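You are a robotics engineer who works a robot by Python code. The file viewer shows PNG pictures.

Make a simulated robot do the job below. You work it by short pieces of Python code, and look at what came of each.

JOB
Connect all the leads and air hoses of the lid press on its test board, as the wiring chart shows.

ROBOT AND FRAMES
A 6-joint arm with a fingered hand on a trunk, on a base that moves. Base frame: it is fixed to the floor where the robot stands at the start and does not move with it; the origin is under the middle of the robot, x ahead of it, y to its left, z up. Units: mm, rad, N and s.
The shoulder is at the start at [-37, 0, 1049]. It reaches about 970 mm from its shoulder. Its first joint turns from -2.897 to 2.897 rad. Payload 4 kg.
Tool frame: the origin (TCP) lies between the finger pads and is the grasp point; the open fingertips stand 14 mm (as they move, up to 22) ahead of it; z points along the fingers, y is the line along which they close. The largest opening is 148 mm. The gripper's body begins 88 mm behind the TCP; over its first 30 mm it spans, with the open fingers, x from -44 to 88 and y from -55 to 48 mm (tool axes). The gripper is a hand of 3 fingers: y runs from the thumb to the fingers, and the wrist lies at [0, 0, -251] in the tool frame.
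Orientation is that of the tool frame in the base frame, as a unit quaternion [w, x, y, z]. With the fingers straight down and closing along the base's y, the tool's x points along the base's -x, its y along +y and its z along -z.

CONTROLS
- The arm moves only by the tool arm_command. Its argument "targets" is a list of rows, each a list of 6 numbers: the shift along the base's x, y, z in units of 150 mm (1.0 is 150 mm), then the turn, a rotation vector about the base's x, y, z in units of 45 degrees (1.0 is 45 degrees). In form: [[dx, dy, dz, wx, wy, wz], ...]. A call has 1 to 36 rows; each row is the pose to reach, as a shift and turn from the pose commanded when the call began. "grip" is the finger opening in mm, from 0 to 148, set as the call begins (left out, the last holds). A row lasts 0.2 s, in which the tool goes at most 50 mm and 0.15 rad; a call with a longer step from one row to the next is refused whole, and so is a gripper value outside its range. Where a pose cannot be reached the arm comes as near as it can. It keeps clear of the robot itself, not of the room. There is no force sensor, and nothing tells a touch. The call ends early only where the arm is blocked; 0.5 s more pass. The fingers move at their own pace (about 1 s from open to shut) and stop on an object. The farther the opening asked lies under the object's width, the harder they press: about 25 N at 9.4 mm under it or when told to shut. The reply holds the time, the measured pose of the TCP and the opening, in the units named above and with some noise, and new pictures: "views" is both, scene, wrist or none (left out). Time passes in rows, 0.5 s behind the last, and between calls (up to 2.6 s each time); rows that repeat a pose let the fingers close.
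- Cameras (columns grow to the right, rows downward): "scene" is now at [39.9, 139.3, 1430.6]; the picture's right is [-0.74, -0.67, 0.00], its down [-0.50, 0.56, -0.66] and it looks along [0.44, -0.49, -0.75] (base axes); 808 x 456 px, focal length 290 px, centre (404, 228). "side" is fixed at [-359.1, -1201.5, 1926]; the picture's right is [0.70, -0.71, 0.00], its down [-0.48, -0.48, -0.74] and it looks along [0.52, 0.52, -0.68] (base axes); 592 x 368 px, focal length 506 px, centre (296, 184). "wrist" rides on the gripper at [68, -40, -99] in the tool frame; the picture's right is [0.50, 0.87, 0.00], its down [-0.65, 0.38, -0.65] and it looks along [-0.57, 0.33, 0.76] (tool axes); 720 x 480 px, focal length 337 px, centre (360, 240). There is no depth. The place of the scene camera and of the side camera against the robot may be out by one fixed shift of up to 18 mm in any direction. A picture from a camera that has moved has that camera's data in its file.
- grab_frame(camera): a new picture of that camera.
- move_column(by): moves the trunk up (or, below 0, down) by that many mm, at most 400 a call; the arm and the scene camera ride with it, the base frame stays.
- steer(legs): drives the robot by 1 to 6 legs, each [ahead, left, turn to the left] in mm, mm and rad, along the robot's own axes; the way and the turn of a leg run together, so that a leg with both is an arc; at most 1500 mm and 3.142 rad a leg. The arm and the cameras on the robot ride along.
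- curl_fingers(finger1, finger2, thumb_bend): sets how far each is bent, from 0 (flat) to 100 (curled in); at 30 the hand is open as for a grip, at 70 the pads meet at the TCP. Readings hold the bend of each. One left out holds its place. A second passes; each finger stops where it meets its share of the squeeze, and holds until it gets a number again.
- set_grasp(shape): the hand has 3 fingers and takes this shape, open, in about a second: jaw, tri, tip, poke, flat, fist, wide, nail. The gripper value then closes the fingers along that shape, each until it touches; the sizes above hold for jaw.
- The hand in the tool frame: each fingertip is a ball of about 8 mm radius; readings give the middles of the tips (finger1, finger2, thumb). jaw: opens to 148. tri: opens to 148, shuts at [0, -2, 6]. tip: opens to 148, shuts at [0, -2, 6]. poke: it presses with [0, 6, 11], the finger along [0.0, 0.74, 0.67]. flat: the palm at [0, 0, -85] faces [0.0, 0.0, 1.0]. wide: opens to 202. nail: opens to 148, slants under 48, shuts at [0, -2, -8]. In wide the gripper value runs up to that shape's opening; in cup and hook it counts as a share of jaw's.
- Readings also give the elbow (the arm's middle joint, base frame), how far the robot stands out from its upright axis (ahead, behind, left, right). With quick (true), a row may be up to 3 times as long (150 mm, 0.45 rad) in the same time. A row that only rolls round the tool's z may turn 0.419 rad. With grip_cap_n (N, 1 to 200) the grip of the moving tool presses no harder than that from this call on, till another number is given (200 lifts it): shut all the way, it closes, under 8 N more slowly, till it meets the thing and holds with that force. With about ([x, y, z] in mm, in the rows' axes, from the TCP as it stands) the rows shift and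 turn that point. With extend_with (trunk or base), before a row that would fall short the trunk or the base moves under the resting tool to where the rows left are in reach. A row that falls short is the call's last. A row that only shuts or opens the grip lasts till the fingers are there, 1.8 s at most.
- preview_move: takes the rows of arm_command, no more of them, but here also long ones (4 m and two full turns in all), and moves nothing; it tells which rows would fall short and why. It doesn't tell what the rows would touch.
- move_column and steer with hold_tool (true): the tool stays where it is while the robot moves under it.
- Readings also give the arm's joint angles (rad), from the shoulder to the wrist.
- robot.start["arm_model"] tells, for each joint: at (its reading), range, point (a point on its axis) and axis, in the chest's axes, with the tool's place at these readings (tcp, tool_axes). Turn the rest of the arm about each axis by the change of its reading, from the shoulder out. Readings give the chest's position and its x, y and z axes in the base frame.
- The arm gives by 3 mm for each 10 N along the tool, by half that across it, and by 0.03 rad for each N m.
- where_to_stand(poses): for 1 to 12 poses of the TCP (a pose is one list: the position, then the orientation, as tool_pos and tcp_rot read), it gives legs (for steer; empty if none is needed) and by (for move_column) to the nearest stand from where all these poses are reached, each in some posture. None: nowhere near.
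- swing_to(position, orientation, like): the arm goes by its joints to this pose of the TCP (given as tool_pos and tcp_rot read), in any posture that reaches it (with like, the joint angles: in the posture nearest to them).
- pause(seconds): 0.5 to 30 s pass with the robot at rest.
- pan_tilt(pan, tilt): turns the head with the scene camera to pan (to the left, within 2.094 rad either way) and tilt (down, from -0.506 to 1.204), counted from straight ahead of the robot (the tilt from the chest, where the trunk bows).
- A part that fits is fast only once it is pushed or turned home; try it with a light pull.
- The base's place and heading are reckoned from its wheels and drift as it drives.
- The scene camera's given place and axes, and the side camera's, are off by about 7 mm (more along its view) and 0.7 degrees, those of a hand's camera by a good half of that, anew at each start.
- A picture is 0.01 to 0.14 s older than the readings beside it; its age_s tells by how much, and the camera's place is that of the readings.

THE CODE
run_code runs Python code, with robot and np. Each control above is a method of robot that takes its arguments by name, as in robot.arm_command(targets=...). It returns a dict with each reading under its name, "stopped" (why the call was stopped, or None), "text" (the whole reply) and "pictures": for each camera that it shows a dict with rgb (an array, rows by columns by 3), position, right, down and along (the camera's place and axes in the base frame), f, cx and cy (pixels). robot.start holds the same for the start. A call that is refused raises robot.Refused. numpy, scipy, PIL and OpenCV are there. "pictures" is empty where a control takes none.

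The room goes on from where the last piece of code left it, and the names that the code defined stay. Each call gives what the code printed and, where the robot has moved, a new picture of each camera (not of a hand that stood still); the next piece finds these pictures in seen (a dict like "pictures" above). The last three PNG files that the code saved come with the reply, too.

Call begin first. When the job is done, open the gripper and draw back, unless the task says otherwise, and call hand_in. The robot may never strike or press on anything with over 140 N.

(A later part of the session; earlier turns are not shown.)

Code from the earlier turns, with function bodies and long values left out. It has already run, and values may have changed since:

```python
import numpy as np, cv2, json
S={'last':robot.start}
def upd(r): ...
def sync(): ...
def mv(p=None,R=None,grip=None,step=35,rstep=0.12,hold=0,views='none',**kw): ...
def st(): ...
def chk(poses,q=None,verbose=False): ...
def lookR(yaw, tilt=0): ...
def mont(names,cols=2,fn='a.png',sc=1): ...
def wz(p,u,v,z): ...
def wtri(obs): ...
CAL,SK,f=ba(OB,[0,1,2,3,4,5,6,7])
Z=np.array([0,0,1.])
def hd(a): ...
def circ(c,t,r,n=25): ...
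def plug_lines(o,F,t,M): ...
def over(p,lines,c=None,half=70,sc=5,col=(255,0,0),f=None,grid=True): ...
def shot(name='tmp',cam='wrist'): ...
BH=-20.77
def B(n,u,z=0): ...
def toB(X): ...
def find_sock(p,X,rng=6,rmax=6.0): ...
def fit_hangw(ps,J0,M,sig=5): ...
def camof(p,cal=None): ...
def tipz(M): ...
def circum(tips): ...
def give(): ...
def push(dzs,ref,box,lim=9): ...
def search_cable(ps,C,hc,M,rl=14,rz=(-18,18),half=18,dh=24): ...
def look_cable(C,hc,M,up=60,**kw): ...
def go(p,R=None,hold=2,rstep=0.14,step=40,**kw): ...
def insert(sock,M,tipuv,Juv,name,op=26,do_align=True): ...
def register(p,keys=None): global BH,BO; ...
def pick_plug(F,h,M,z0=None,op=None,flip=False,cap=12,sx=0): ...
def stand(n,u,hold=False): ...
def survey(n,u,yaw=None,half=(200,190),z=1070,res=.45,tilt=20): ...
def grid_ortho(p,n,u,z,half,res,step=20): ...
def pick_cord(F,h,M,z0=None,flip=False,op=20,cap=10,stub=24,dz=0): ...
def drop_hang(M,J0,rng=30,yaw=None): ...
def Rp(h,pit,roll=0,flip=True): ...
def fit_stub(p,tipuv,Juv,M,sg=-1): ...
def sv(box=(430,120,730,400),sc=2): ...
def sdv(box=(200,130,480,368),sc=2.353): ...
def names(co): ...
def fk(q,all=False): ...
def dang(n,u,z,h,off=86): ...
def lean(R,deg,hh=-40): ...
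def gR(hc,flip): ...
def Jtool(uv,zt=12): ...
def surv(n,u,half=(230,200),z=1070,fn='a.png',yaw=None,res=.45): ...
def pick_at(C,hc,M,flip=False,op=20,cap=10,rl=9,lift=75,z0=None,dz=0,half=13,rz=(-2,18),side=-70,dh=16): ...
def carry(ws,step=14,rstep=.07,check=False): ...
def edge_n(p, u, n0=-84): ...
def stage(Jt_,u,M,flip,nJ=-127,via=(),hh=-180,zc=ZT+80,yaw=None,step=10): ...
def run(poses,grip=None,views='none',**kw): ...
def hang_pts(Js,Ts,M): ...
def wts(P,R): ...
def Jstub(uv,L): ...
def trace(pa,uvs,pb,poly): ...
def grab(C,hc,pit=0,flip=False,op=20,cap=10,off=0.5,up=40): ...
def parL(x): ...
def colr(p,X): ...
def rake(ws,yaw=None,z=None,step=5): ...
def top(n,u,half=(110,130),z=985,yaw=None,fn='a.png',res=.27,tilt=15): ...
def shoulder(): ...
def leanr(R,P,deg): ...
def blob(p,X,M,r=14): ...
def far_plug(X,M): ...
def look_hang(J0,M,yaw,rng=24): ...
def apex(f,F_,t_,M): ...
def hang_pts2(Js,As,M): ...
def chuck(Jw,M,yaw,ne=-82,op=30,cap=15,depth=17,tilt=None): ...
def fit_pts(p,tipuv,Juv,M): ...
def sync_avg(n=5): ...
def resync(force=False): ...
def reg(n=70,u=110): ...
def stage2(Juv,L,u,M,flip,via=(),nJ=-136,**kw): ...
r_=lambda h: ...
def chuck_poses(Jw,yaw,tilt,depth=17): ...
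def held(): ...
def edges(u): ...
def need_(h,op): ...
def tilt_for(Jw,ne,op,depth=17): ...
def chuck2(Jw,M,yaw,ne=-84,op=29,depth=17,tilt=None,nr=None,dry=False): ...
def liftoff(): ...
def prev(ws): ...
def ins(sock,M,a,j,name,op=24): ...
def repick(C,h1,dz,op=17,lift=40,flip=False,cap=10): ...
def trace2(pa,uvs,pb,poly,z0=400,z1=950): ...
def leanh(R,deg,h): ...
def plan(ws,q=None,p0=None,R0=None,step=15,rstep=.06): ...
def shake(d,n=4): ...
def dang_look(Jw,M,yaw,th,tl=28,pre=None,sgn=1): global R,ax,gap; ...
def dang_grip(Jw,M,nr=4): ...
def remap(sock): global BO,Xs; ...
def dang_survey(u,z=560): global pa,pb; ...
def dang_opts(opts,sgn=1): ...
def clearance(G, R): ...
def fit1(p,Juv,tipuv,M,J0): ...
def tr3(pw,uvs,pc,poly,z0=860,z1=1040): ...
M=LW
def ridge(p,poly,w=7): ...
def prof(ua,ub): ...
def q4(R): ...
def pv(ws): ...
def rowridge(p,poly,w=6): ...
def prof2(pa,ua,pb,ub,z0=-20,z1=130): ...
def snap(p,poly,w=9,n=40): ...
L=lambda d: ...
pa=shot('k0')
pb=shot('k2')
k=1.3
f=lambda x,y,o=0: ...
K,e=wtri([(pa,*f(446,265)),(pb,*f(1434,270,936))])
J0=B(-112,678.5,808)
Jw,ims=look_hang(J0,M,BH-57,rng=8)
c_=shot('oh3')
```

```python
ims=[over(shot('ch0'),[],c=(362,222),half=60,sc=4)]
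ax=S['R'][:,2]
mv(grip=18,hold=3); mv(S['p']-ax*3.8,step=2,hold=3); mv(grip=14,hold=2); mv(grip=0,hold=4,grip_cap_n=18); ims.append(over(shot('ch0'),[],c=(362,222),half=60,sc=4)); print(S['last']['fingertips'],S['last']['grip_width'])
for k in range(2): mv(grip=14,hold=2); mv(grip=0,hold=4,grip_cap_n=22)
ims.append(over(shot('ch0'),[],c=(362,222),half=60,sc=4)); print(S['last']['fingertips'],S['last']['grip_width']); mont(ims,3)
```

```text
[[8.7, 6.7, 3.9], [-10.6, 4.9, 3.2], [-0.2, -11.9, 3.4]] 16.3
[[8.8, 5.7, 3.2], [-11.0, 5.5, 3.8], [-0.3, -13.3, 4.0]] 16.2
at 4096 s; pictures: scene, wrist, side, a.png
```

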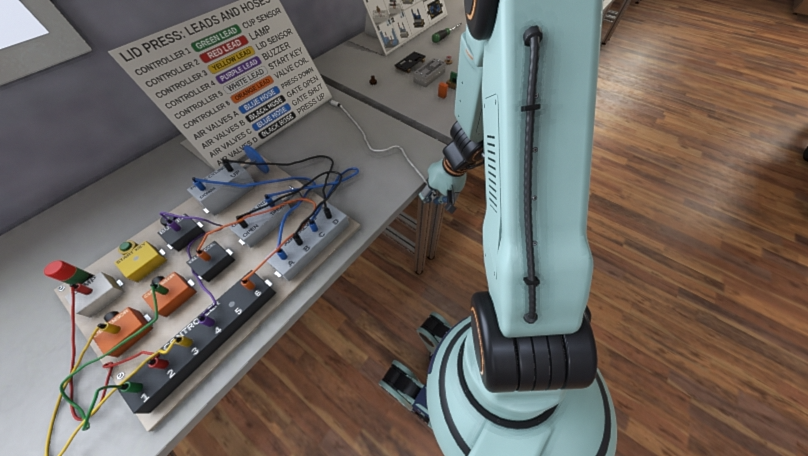

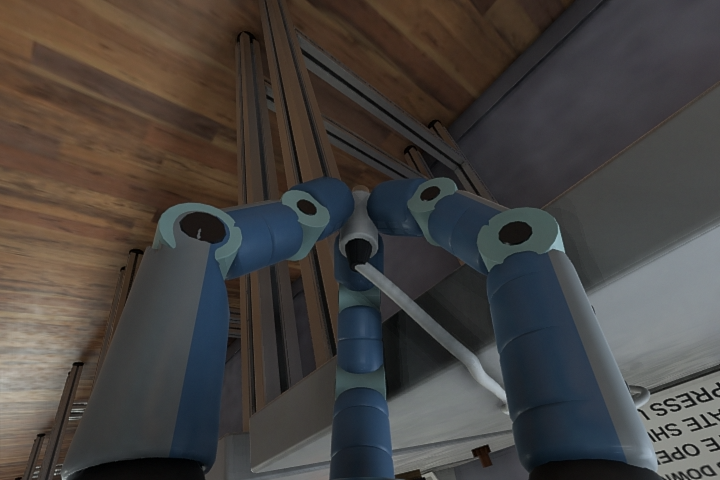

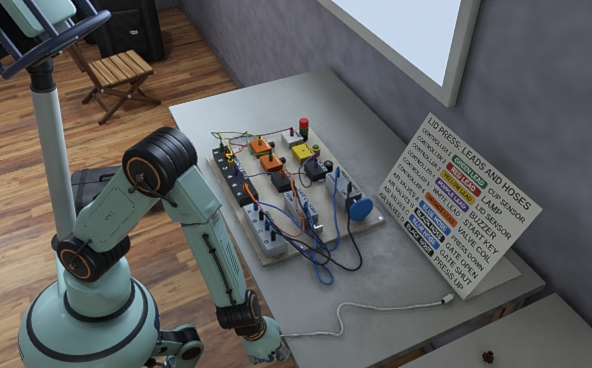

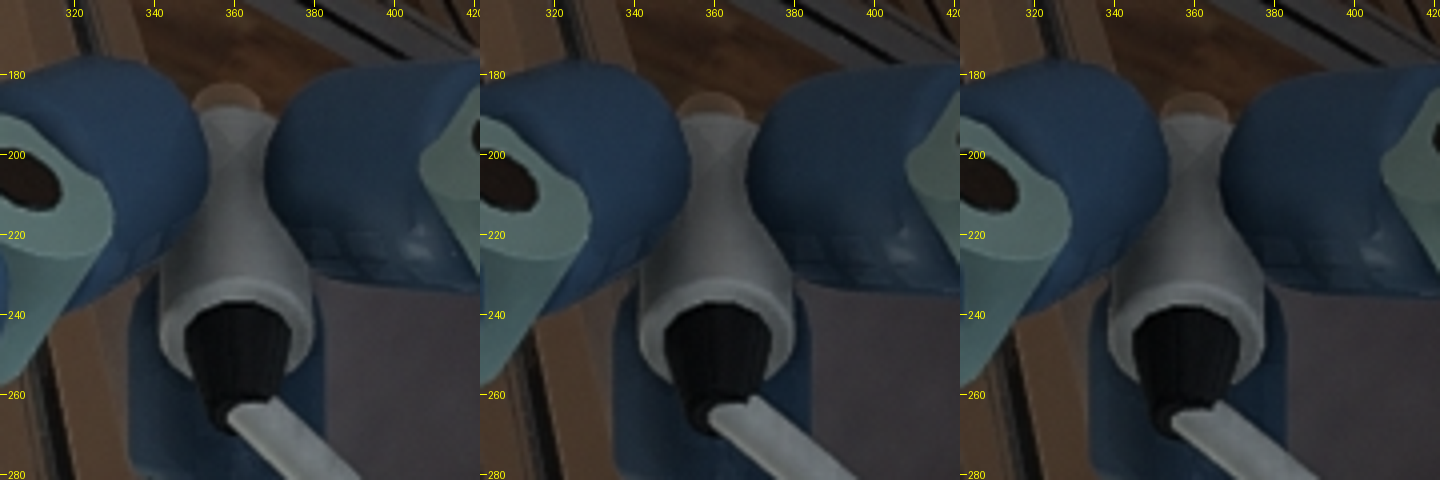

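```python
mv(grip=22,hold=3); mv(grip=27,hold=4); ims=[over(shot('ch0'),[],c=(362,222),half=60,sc=4)]
mv(S['p']+Z*3.5,step=2,hold=3); ims.append(over(shot('ch0'),[],c=(362,222),half=60,sc=4))
for g in (22,16,0): mv(grip=g,hold=4,grip_cap_n=15)
print(S['last']['fingertips'],S['last']['grip_width'])
for k in range(3): mv(grip=14,hold=2); mv(grip=0,hold=4,grip_cap_n=22)
ims.append(over(shot('ch0'),[],c=(362,222),half=60,sc=4)); print(S['last']['fingertips'],S['last']['grip_width']); mont(ims,3)
```

```text
[[11.3, 5.1, 2.4], [-10.2, 5.6, 4.0], [0.0, -13.4, 4.0]] 17.7
[[11.3, 6.7, 2.9], [-8.7, 4.9, 2.8], [0.1, -12.3, 3.5]] 18.3
at 4112 s; pictures: scene, wrist, side, a.png
```

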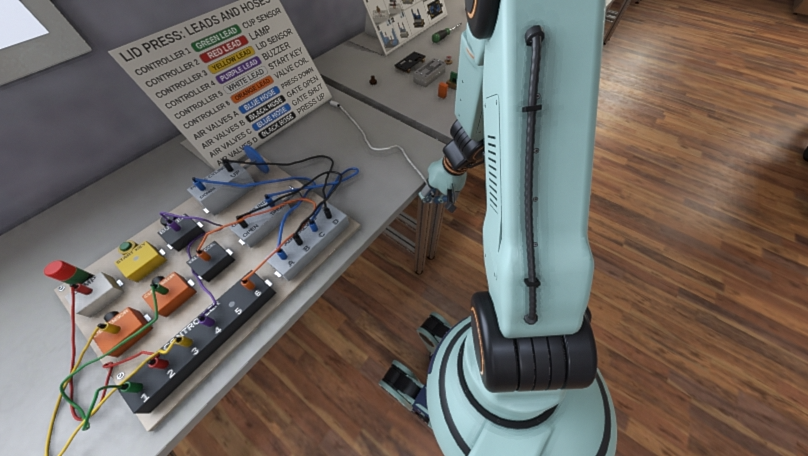

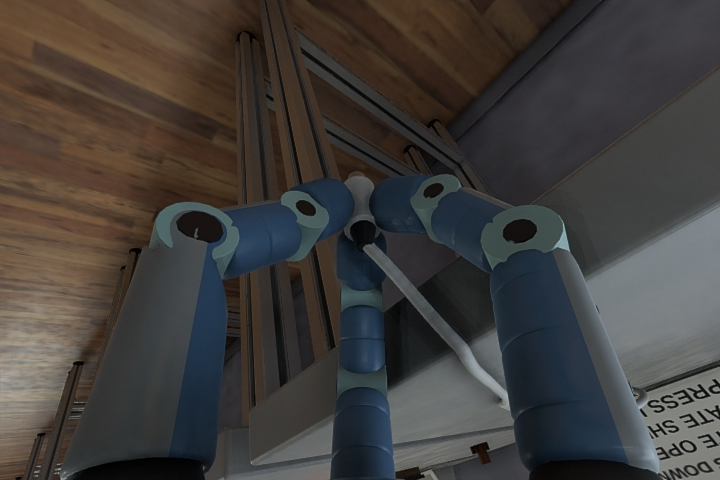

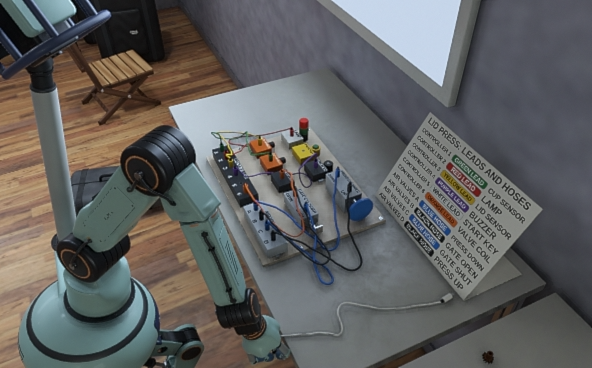

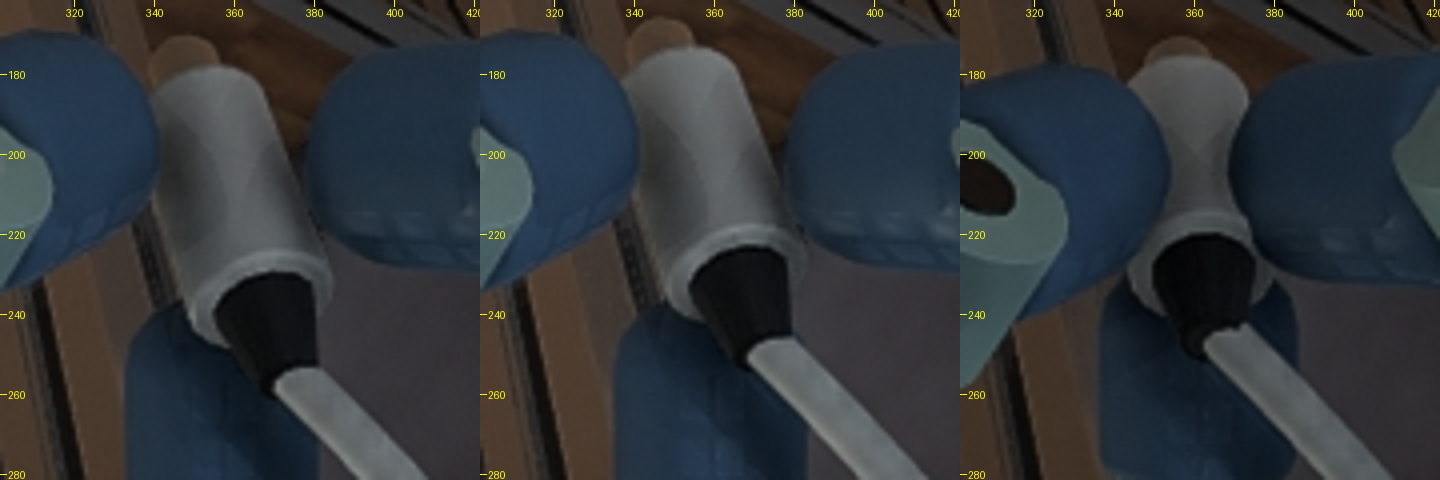

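```python
mv(grip=22,hold=3); mv(grip=27,hold=4)
mv(S['p']-Z*3.2,step=2,hold=3)
for g in (22,16,0): mv(grip=g,hold=4,grip_cap_n=15)
print(S['last']['fingertips'],S['last']['grip_width']); ims=[over(shot('ch0'),[],c=(362,215),half=60,sc=4)]
for k in range(4): mv(grip=14,hold=2); mv(grip=0,hold=4,grip_cap_n=22)
ims.append(over(shot('ch0'),[],c=(362,215),half=60,sc=4)); print(S['last']['fingertips'],S['last']['grip_width']); mont(ims,2)
```

```text
[[10.0, 6.3, 2.8], [-11.3, 5.4, 3.3], [-0.1, -12.6, 5.1]] 19.4
[[10.0, 6.3, 2.8], [-9.9, 5.1, 3.2], [0.5, -12.4, 3.0]] 19.1
at 4129 s; pictures: scene, wrist, side, a.png
```

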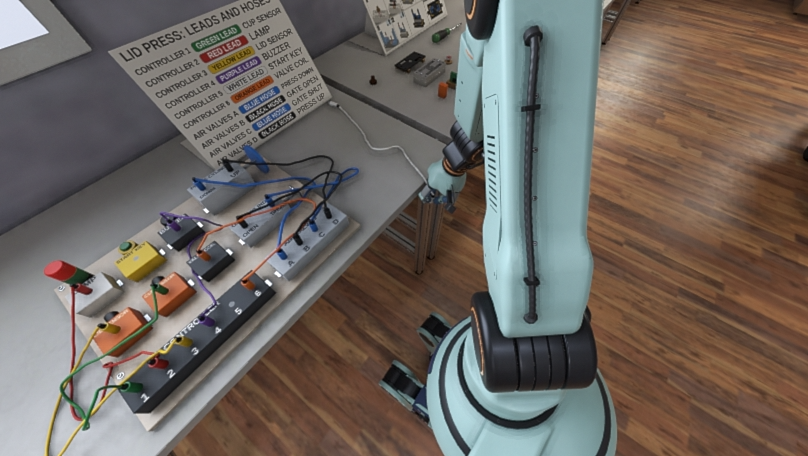

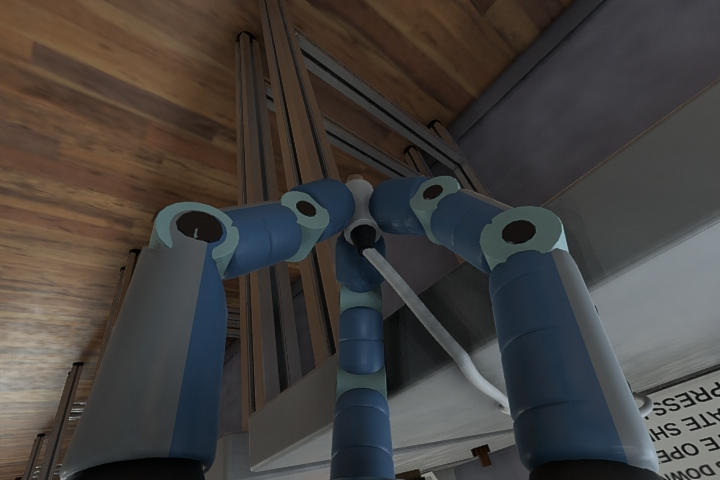

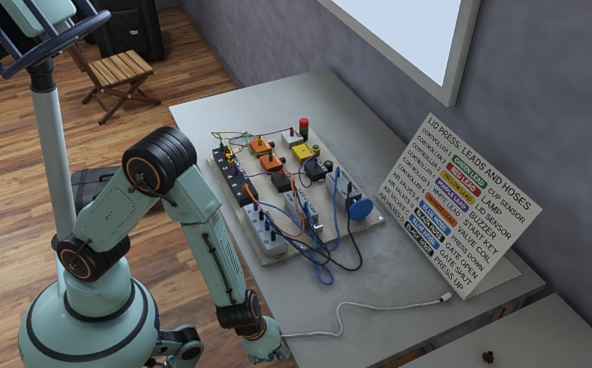

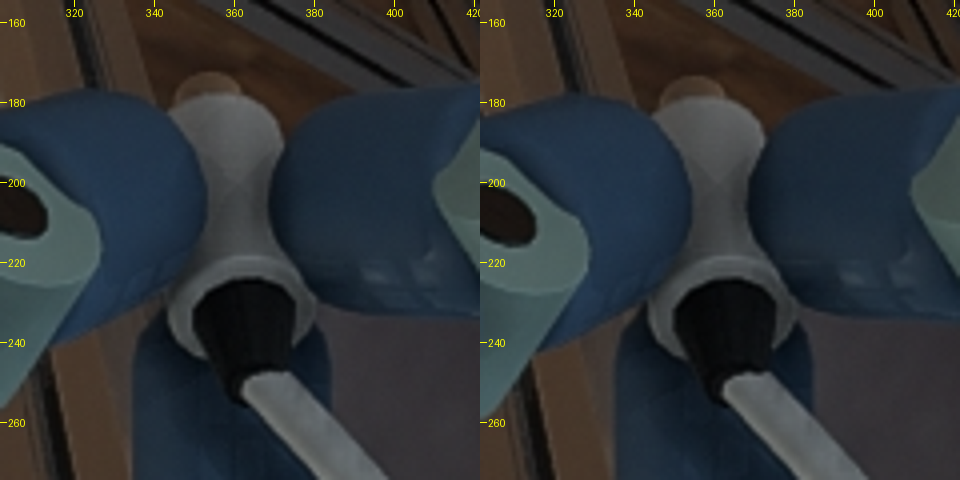

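```python
mv(grip=24,hold=4); mv(S['p']-Z*1.8,step=2,hold=3)
for g in (20,16,0): mv(grip=g,hold=4,grip_cap_n=22)
ims=[over(shot('ch0'),[],c=(362,215),half=60,sc=4)]
for j in range(2):
    for k in range(4): mv(grip=14,hold=2); mv(grip=0,hold=4,grip_cap_n=25)
    ims.append(over(shot('ch0'),[],c=(362,215),half=60,sc=4)); print(S['last']['fingertips'],S['last']['grip_width'])
mont(ims,3)
```

```text
[[10.4, 5.9, 4.8], [-9.7, 5.1, 3.7], [0.7, -14.7, 3.3]] 17.1
[[10.1, 6.2, 4.3], [-8.2, 4.6, 3.2], [-0.2, -13.5, 4.4]] 17.3
at 4156 s; pictures: scene, wrist, side, a.png
```

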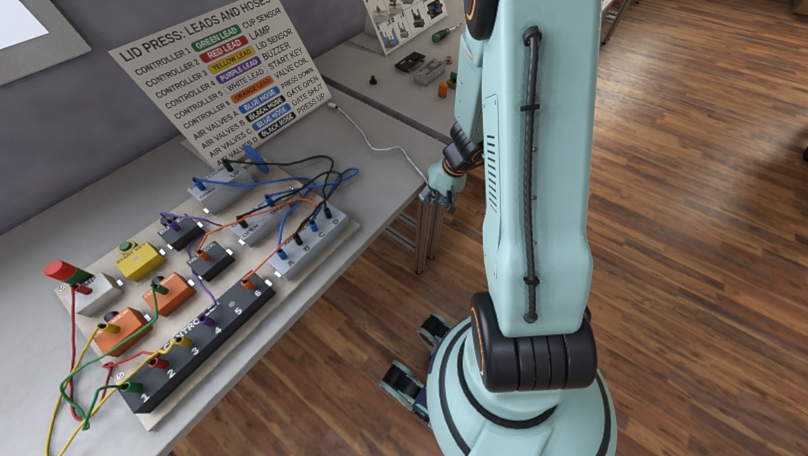

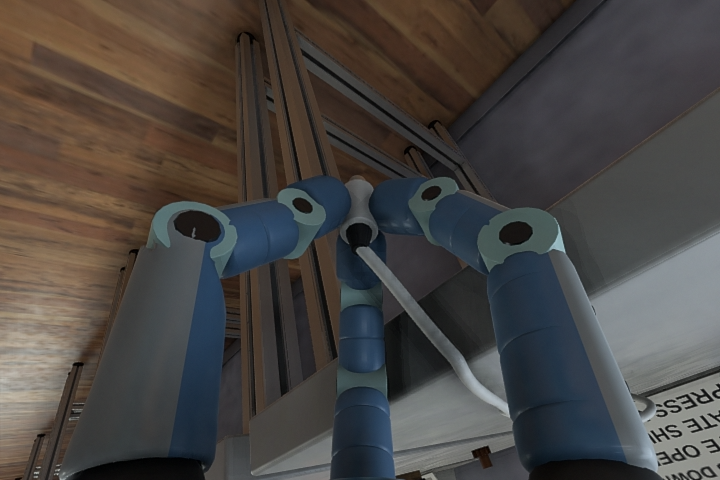

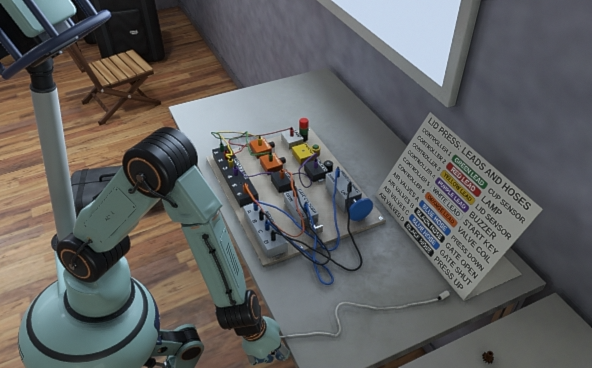

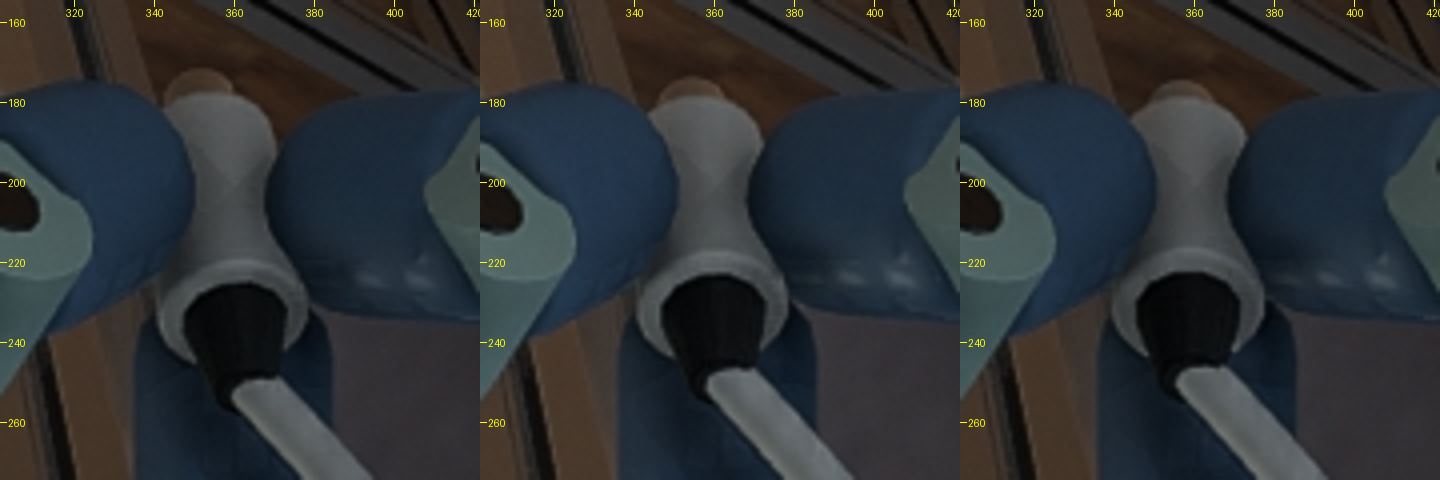

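```python
liftoff(); yw=-52; Ry_=lookR(BH+yw,0)
carry([(B(-80,690,1020),Ry_),(B(-10,705,1120),Ry_)],step=10)
stand(-400,560,hold=True)
upd(robot.move_column(by=110)); sync(); print(toB(S['p']))
ws=[(B(50,700,1300),Ry_),(B(45,690,1350),Ry_),(B(35,685,1410),Ry_)]
c=chk(plan(ws)); print('%.2f %.2f'%c[:2],c[2].round(2))
carry(ws,step=7); upd(robot.pause(seconds=3))
a=shot('sc','scene'); b=shot('sd','side'); w=shot('w')
mont([over(a,[],c=(330,180),half=100,sc=3),over(b,[],c=(345,250),half=100,sc=3),over(w,[],c=(362,215),half=60,sc=5)],3); st()
```

```text
[[9.2, 5.4, 3.7], [-8.2, 4.6, 3.2], [-0.2, -13.5, 4.4]]
tip radii [10.67  9.4  13.5 ]
stand [-404.81  566.49    0.  ] -0.397
[ -12.71  706.77 1229.5 ]
0.07 0.07 [ 0.26  0.25  0.    0.87  0.02  1.94 -0.42]
tip radii [10.67  9.4  13.5 ]
t 4183.5 pos [ 157.4 -785.4 1410.3] err [ 2.64 -1.44  0.3 ] rerr [ 0.04  0.32 -0.33] g 17.5 q [0.257, 0.248, 0.0, 0.869, 0.023, 1.944, -0.414]
at 4185 s; pictures: scene, wrist, side, a.png
```

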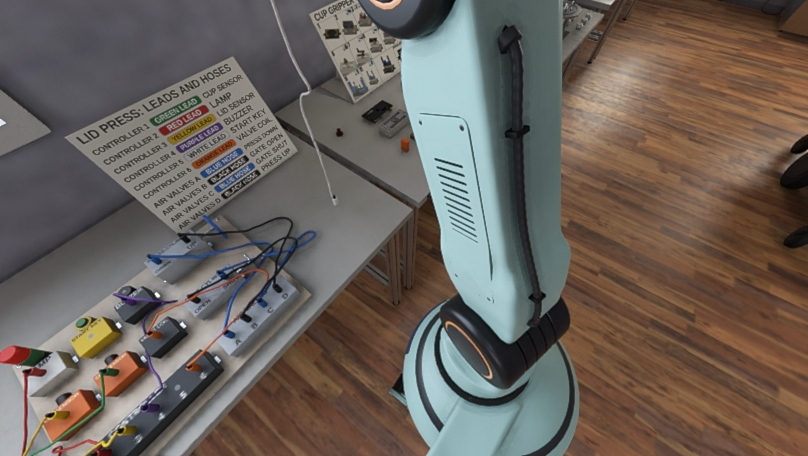

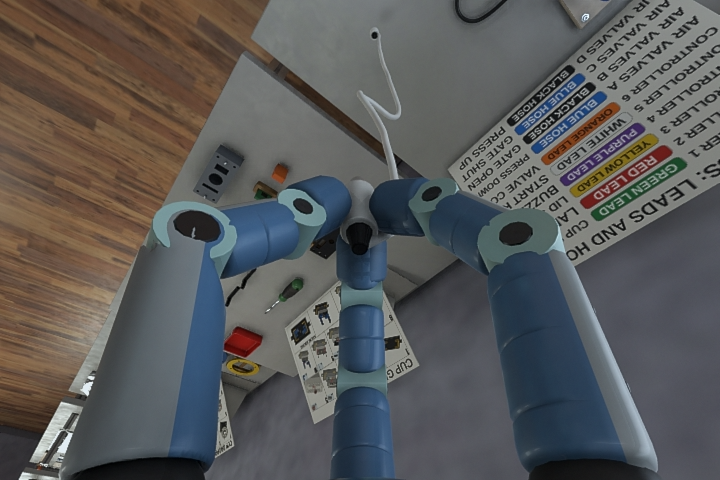

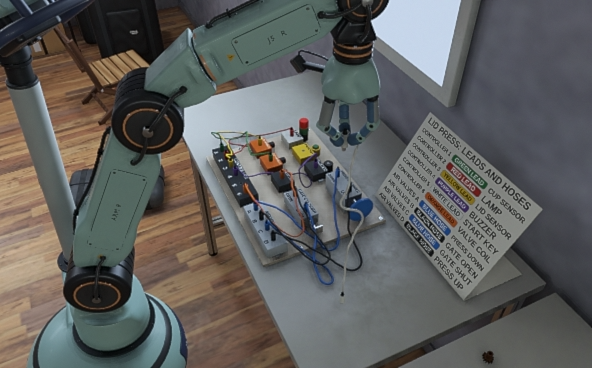

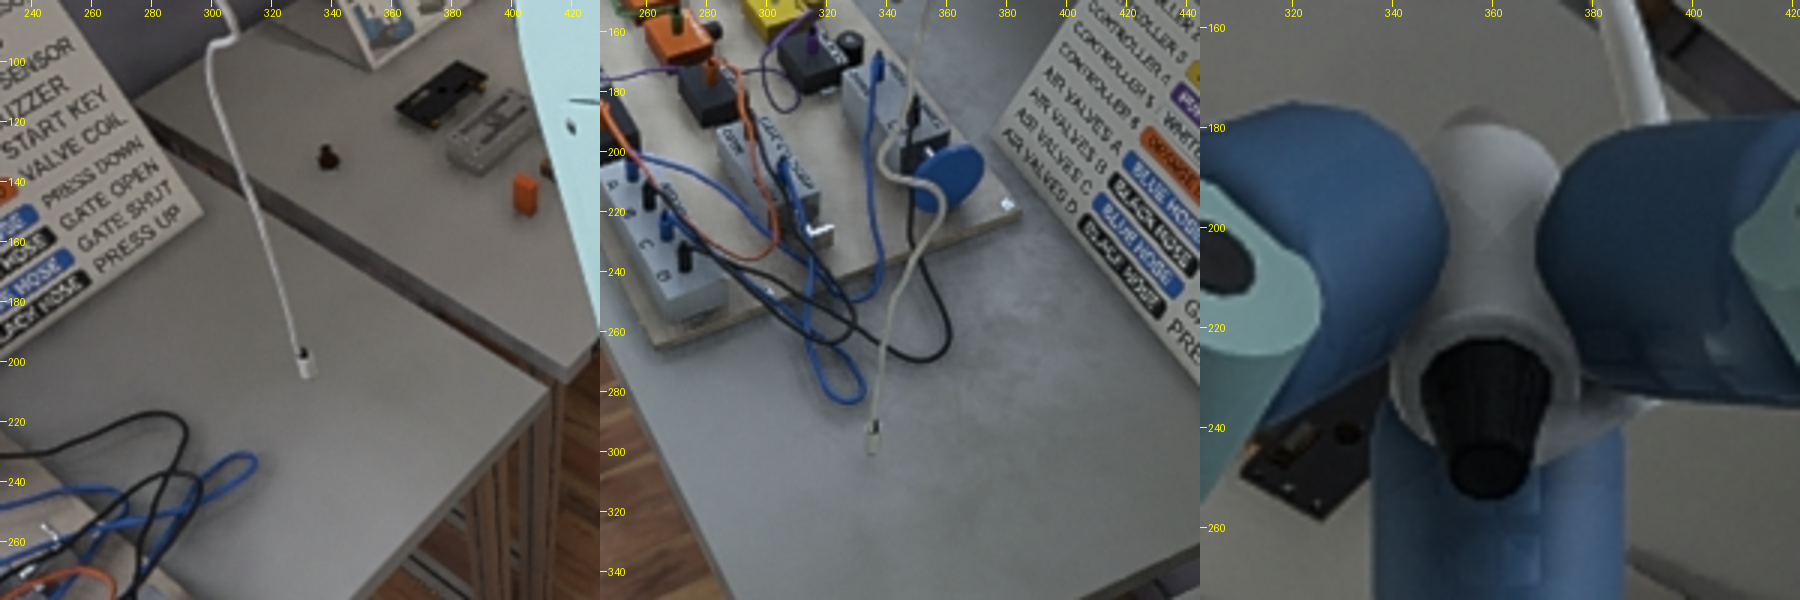

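```python
carry([(B(-50,680,1410),Ry_)],step=8)
stand(-560,567); print(toB(S['p']))
stand(-560,372); print(toB(S['p']))
upd(robot.move_column(by=-110)); sync()
ws=[(B(-200,380,1250),lookR(BH,0)),(B(-195,260,1180),lookR(BH+60,0)),(B(-180,185,1110),lookR(BH+112,0))]
c=chk(plan(ws)); print('%.2f %.2f'%c[:2],c[2].round(2))
carry(ws,step=12,rstep=.08)
stand(-490,372,hold=True); upd(robot.pause(seconds=2)); sync_avg(3)
R=lookR(BH+112,0); c=chk(plan([(B(-125,175,1010),R),(B(0,172,1000),R),(B(0,172,915),R)])); print('%.2f %.2f'%c[:2],c[2].round(2))
```

```text
tip radii [10.67  9.4  13.5 ]
stand [-555.05  564.67    0.  ] -0.4
[-201.64  680.33 1409.  ]
stand [-559.21  373.51    0.  ] -0.399
[-206.91  485.52 1409.3 ]
0.14 0.05 [-0.52  0.04  0.    1.61 -0.09  1.34 -2.5 ]
tip radii [11.15  9.4  13.5 ]
stand [-493.09  367.47    0.  ] -0.4
sync [ 0.4 -0.4  0. ] [-0.06  0.1   0.  ]
0.41 0.06 [-0.4   0.47  0.    1.52 -0.08  0.99 -2.59]
at 4215 s; pictures: scene, wrist, side
```

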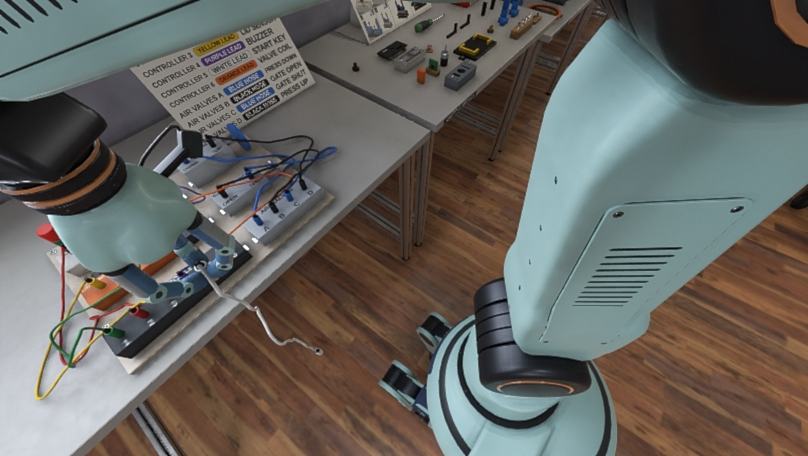

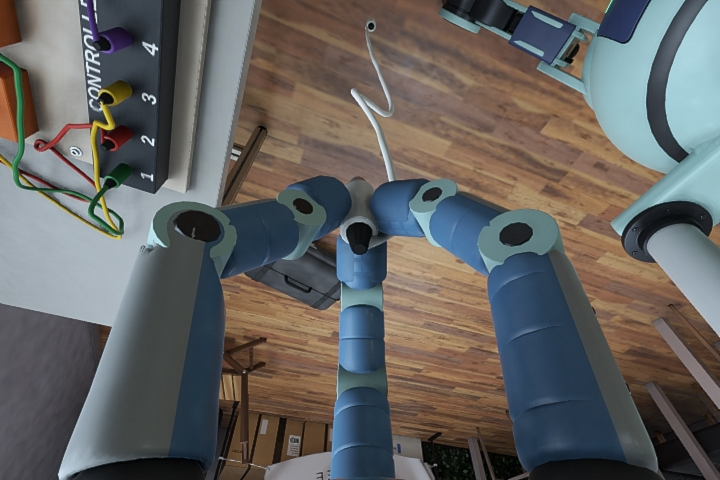

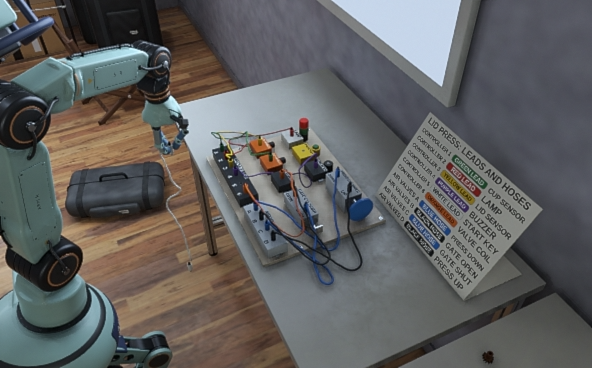

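```python
R=lookR(BH+115,0)
carry([(B(-130,175,990),R),(B(-60,172,990),R),(SK['c5']+Z*80,R)],step=8)
mv(SK['c5']+Z*(tipz(M)+22),R,step=5,hold=4); sync_avg(3); p=shot('ch1'); Xs,sc_=find_sock(p,SK['c5'],rng=9); print(Xs-SK['c5'],sc_,S['last']['fingertips'])
mont([over(p,[circ(Xs,Z,5.5)],c=(362,200),half=62,sc=7)],1)
```

```text
tip radii [11.15  9.4  13.5 ]
sync [-0.26 -0.48  1.4 ] [ 0.22 -0.13  0.07]
[ 2.7 -9.1  0. ] 96.86504364013672 [[8.6, 7.1, 4.8], [-8.2, 4.6, 3.2], [-0.2, -13.5, 4.4]]
at 4231 s; pictures: scene, wrist, side, a.png
```

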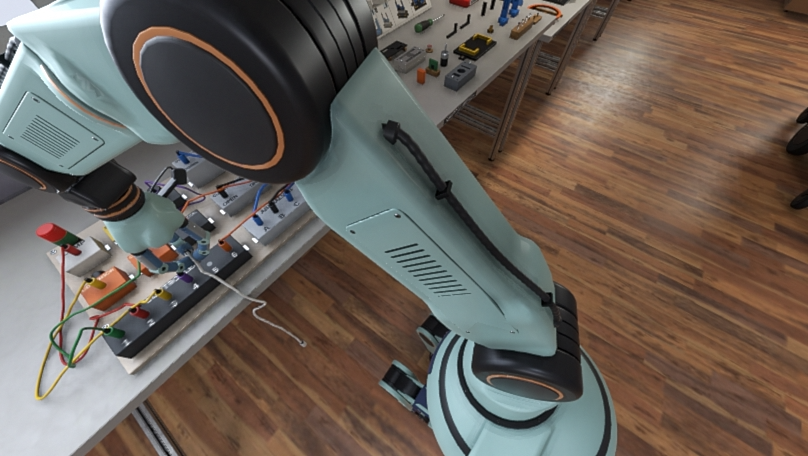

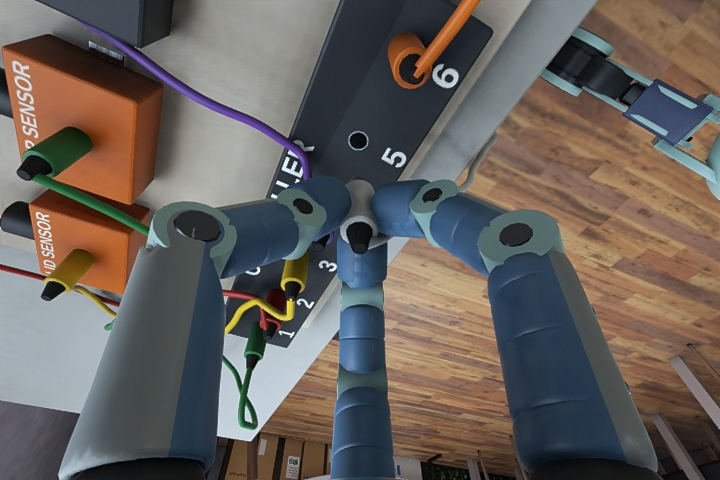

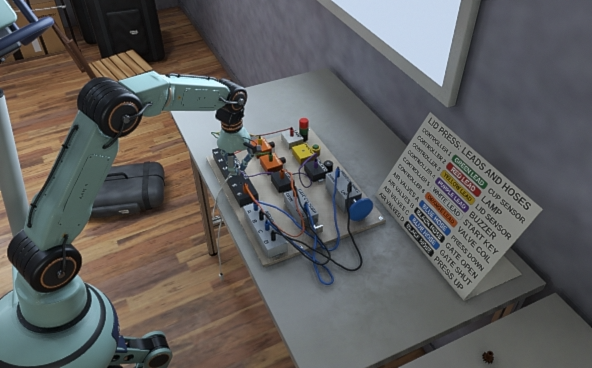

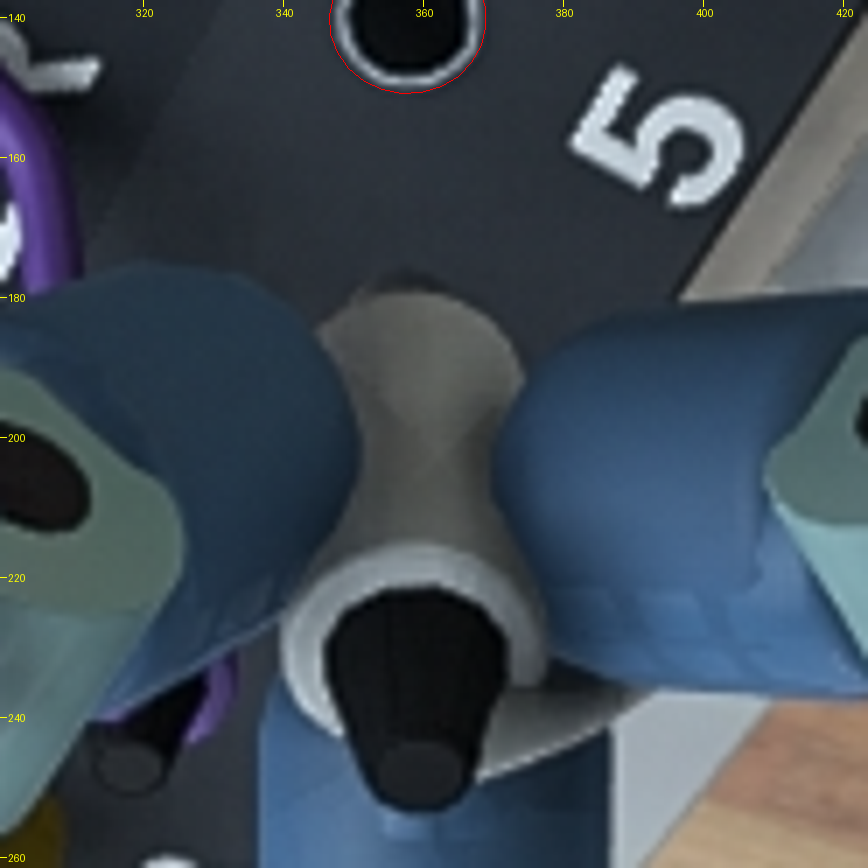

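```python
remap('c5')
mv(SK['c5']+Z*(tipz(M)+20),R,step=4,hold=4); sync_avg(2); p=shot('ch1'); Xs,sc_=find_sock(p,SK['c5']); print(Xs-SK['c5'],sc_,S['last']['fingertips'])
mont([over(p,[circ(Xs,Z,5.5)],c=(362,205),half=62,sc=7)],1)
```

```text
shift [ 2.6 -9.2  0. ] 96.7142105102539
sync [-0.81  1.22 -1.  ] [-0.33 -0.34  0.07]
[-0.3  0.9  0. ] 85.13754272460938 [[8.6, 7.1, 4.8], [-8.2, 4.6, 3.2], [-0.2, -13.5, 4.4]]
at 4234 s; pictures: scene, wrist, side, a.png
```

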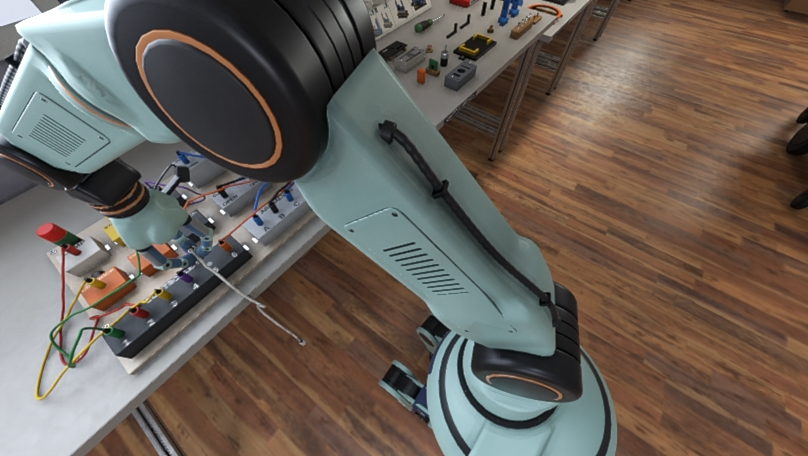

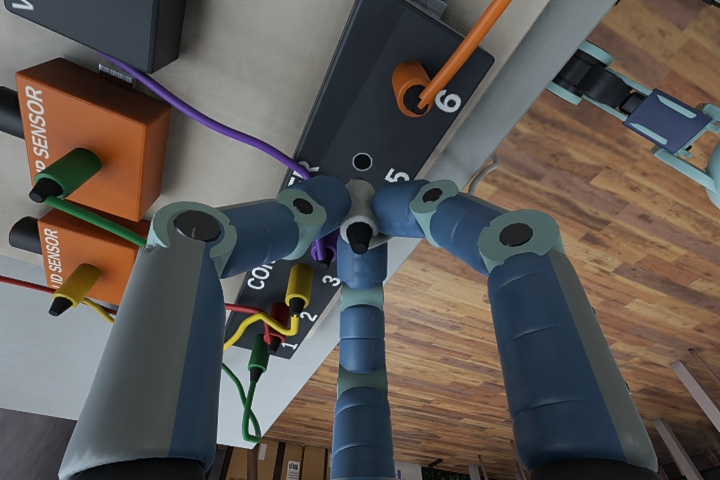

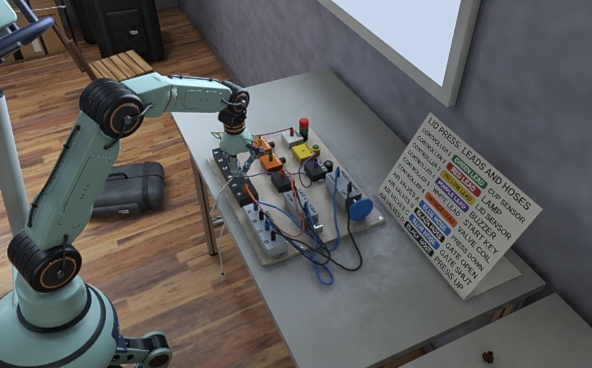

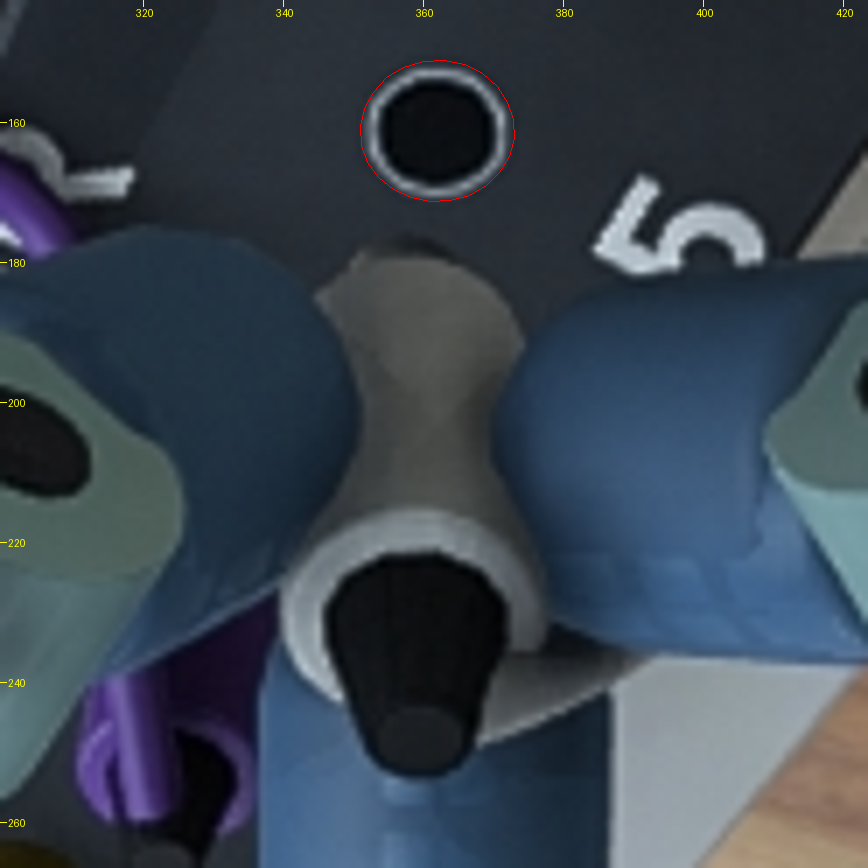

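```python
ins('c5',M,(357.8,178.9),(359.4,247.9),'white',op=24)
```

```text
chuck [ 0.82 -2.74 16.1   0.29 -1.3 ] c0 [ 1.26 -2.03] tip [ 0.21 -2.88 34.39] cost 0.4
again [-0.3 -0.5  0. ] 63
-1:-1.1/-0.1 -4:-3.8/0.2 -7:-5.0/2.0 -10:-7.0/3.0 -13:-8.0/5.0 -16:-11.0/5.0 -18.5:-11.4/7.1 cone [0.4 1.9] centre [ 0.76 -2.04]
pull: give -2.8 cone [ 0.1 -1.1]
seated face vs socket [ 0.04 -0.11 -0.22]
{'A': 'blue1', 'down': 'blue1', 'C': 'blue2', 'shut': 'blue2', 'up': 'black1', 'D': 'black1', 'open': 'black2', 'B': 'black2', 'lamp': 'red', 'c2': 'red', 'c1': 'green', 'cup': 'green', 'lid': 'yellow', 'c3': 'yellow', 'c6': 'orange', 'coil': 'orange', 'c4': 'purple', 'buz': 'purple', 'c5': 'white'}
at 4258 s; pictures: scene, wrist, side, b.png, a.png
```

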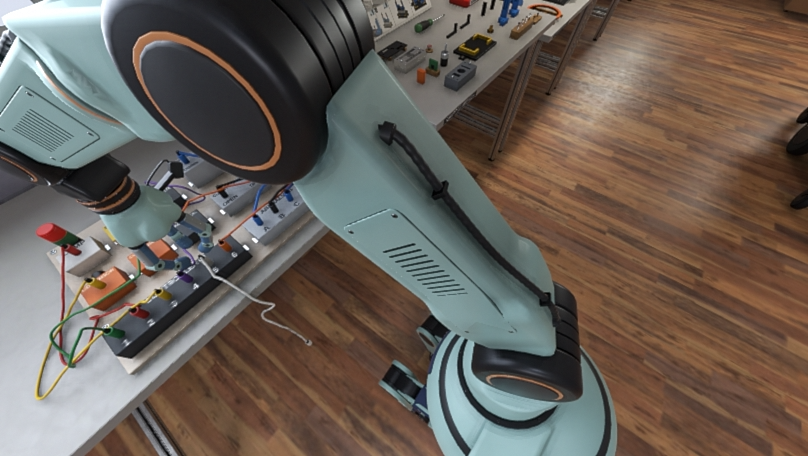

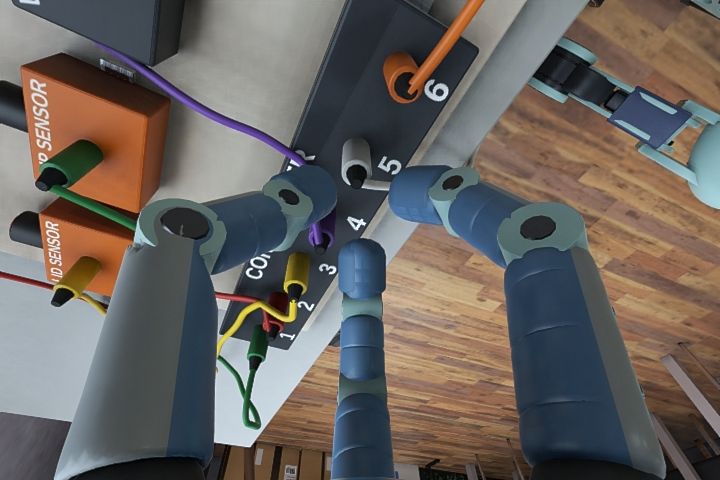

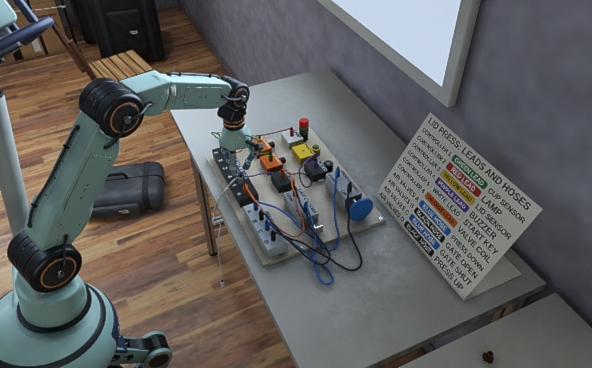

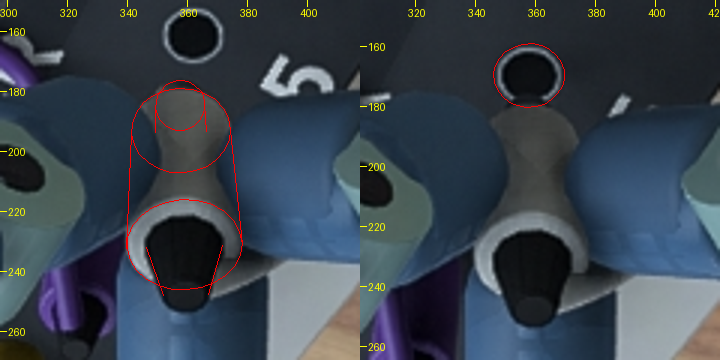

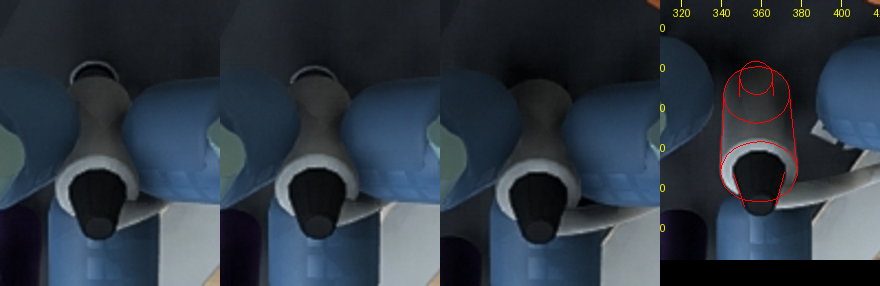

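```python
mv(np.r_[S['p'][:2],1030]); go(B(-170,190,1040),lookR(BH+40,0),grip=80); go(B(-180,220,1040),lookR(BH-22,0))
stand(-595,232); print(toB(S['p'])); go(B(-270,42,950),lookR(BH-22,0))
dang_survey(172,450); st(); mont(['d1','d2'],2,'b.png')
```

```text
stand [-592.74  232.56    0.  ] -0.4
[-277.31   94.04 1040.3 ]
sync [-0.23 -0.02 -0.3 ] [ 0.07  0.09 -0.01]
t 4276.4 pos [  17.6 -326.3  779.8] err [ 0.52  1.01 -0.2 ] rerr [ 0.31 -0.18  0.13] g 130.1 q [0.159, 0.367, 0.0, 2.274, 0.103, 0.323, -1.819]
at 4276 s; pictures: scene, wrist, side, a.png, b.png
```

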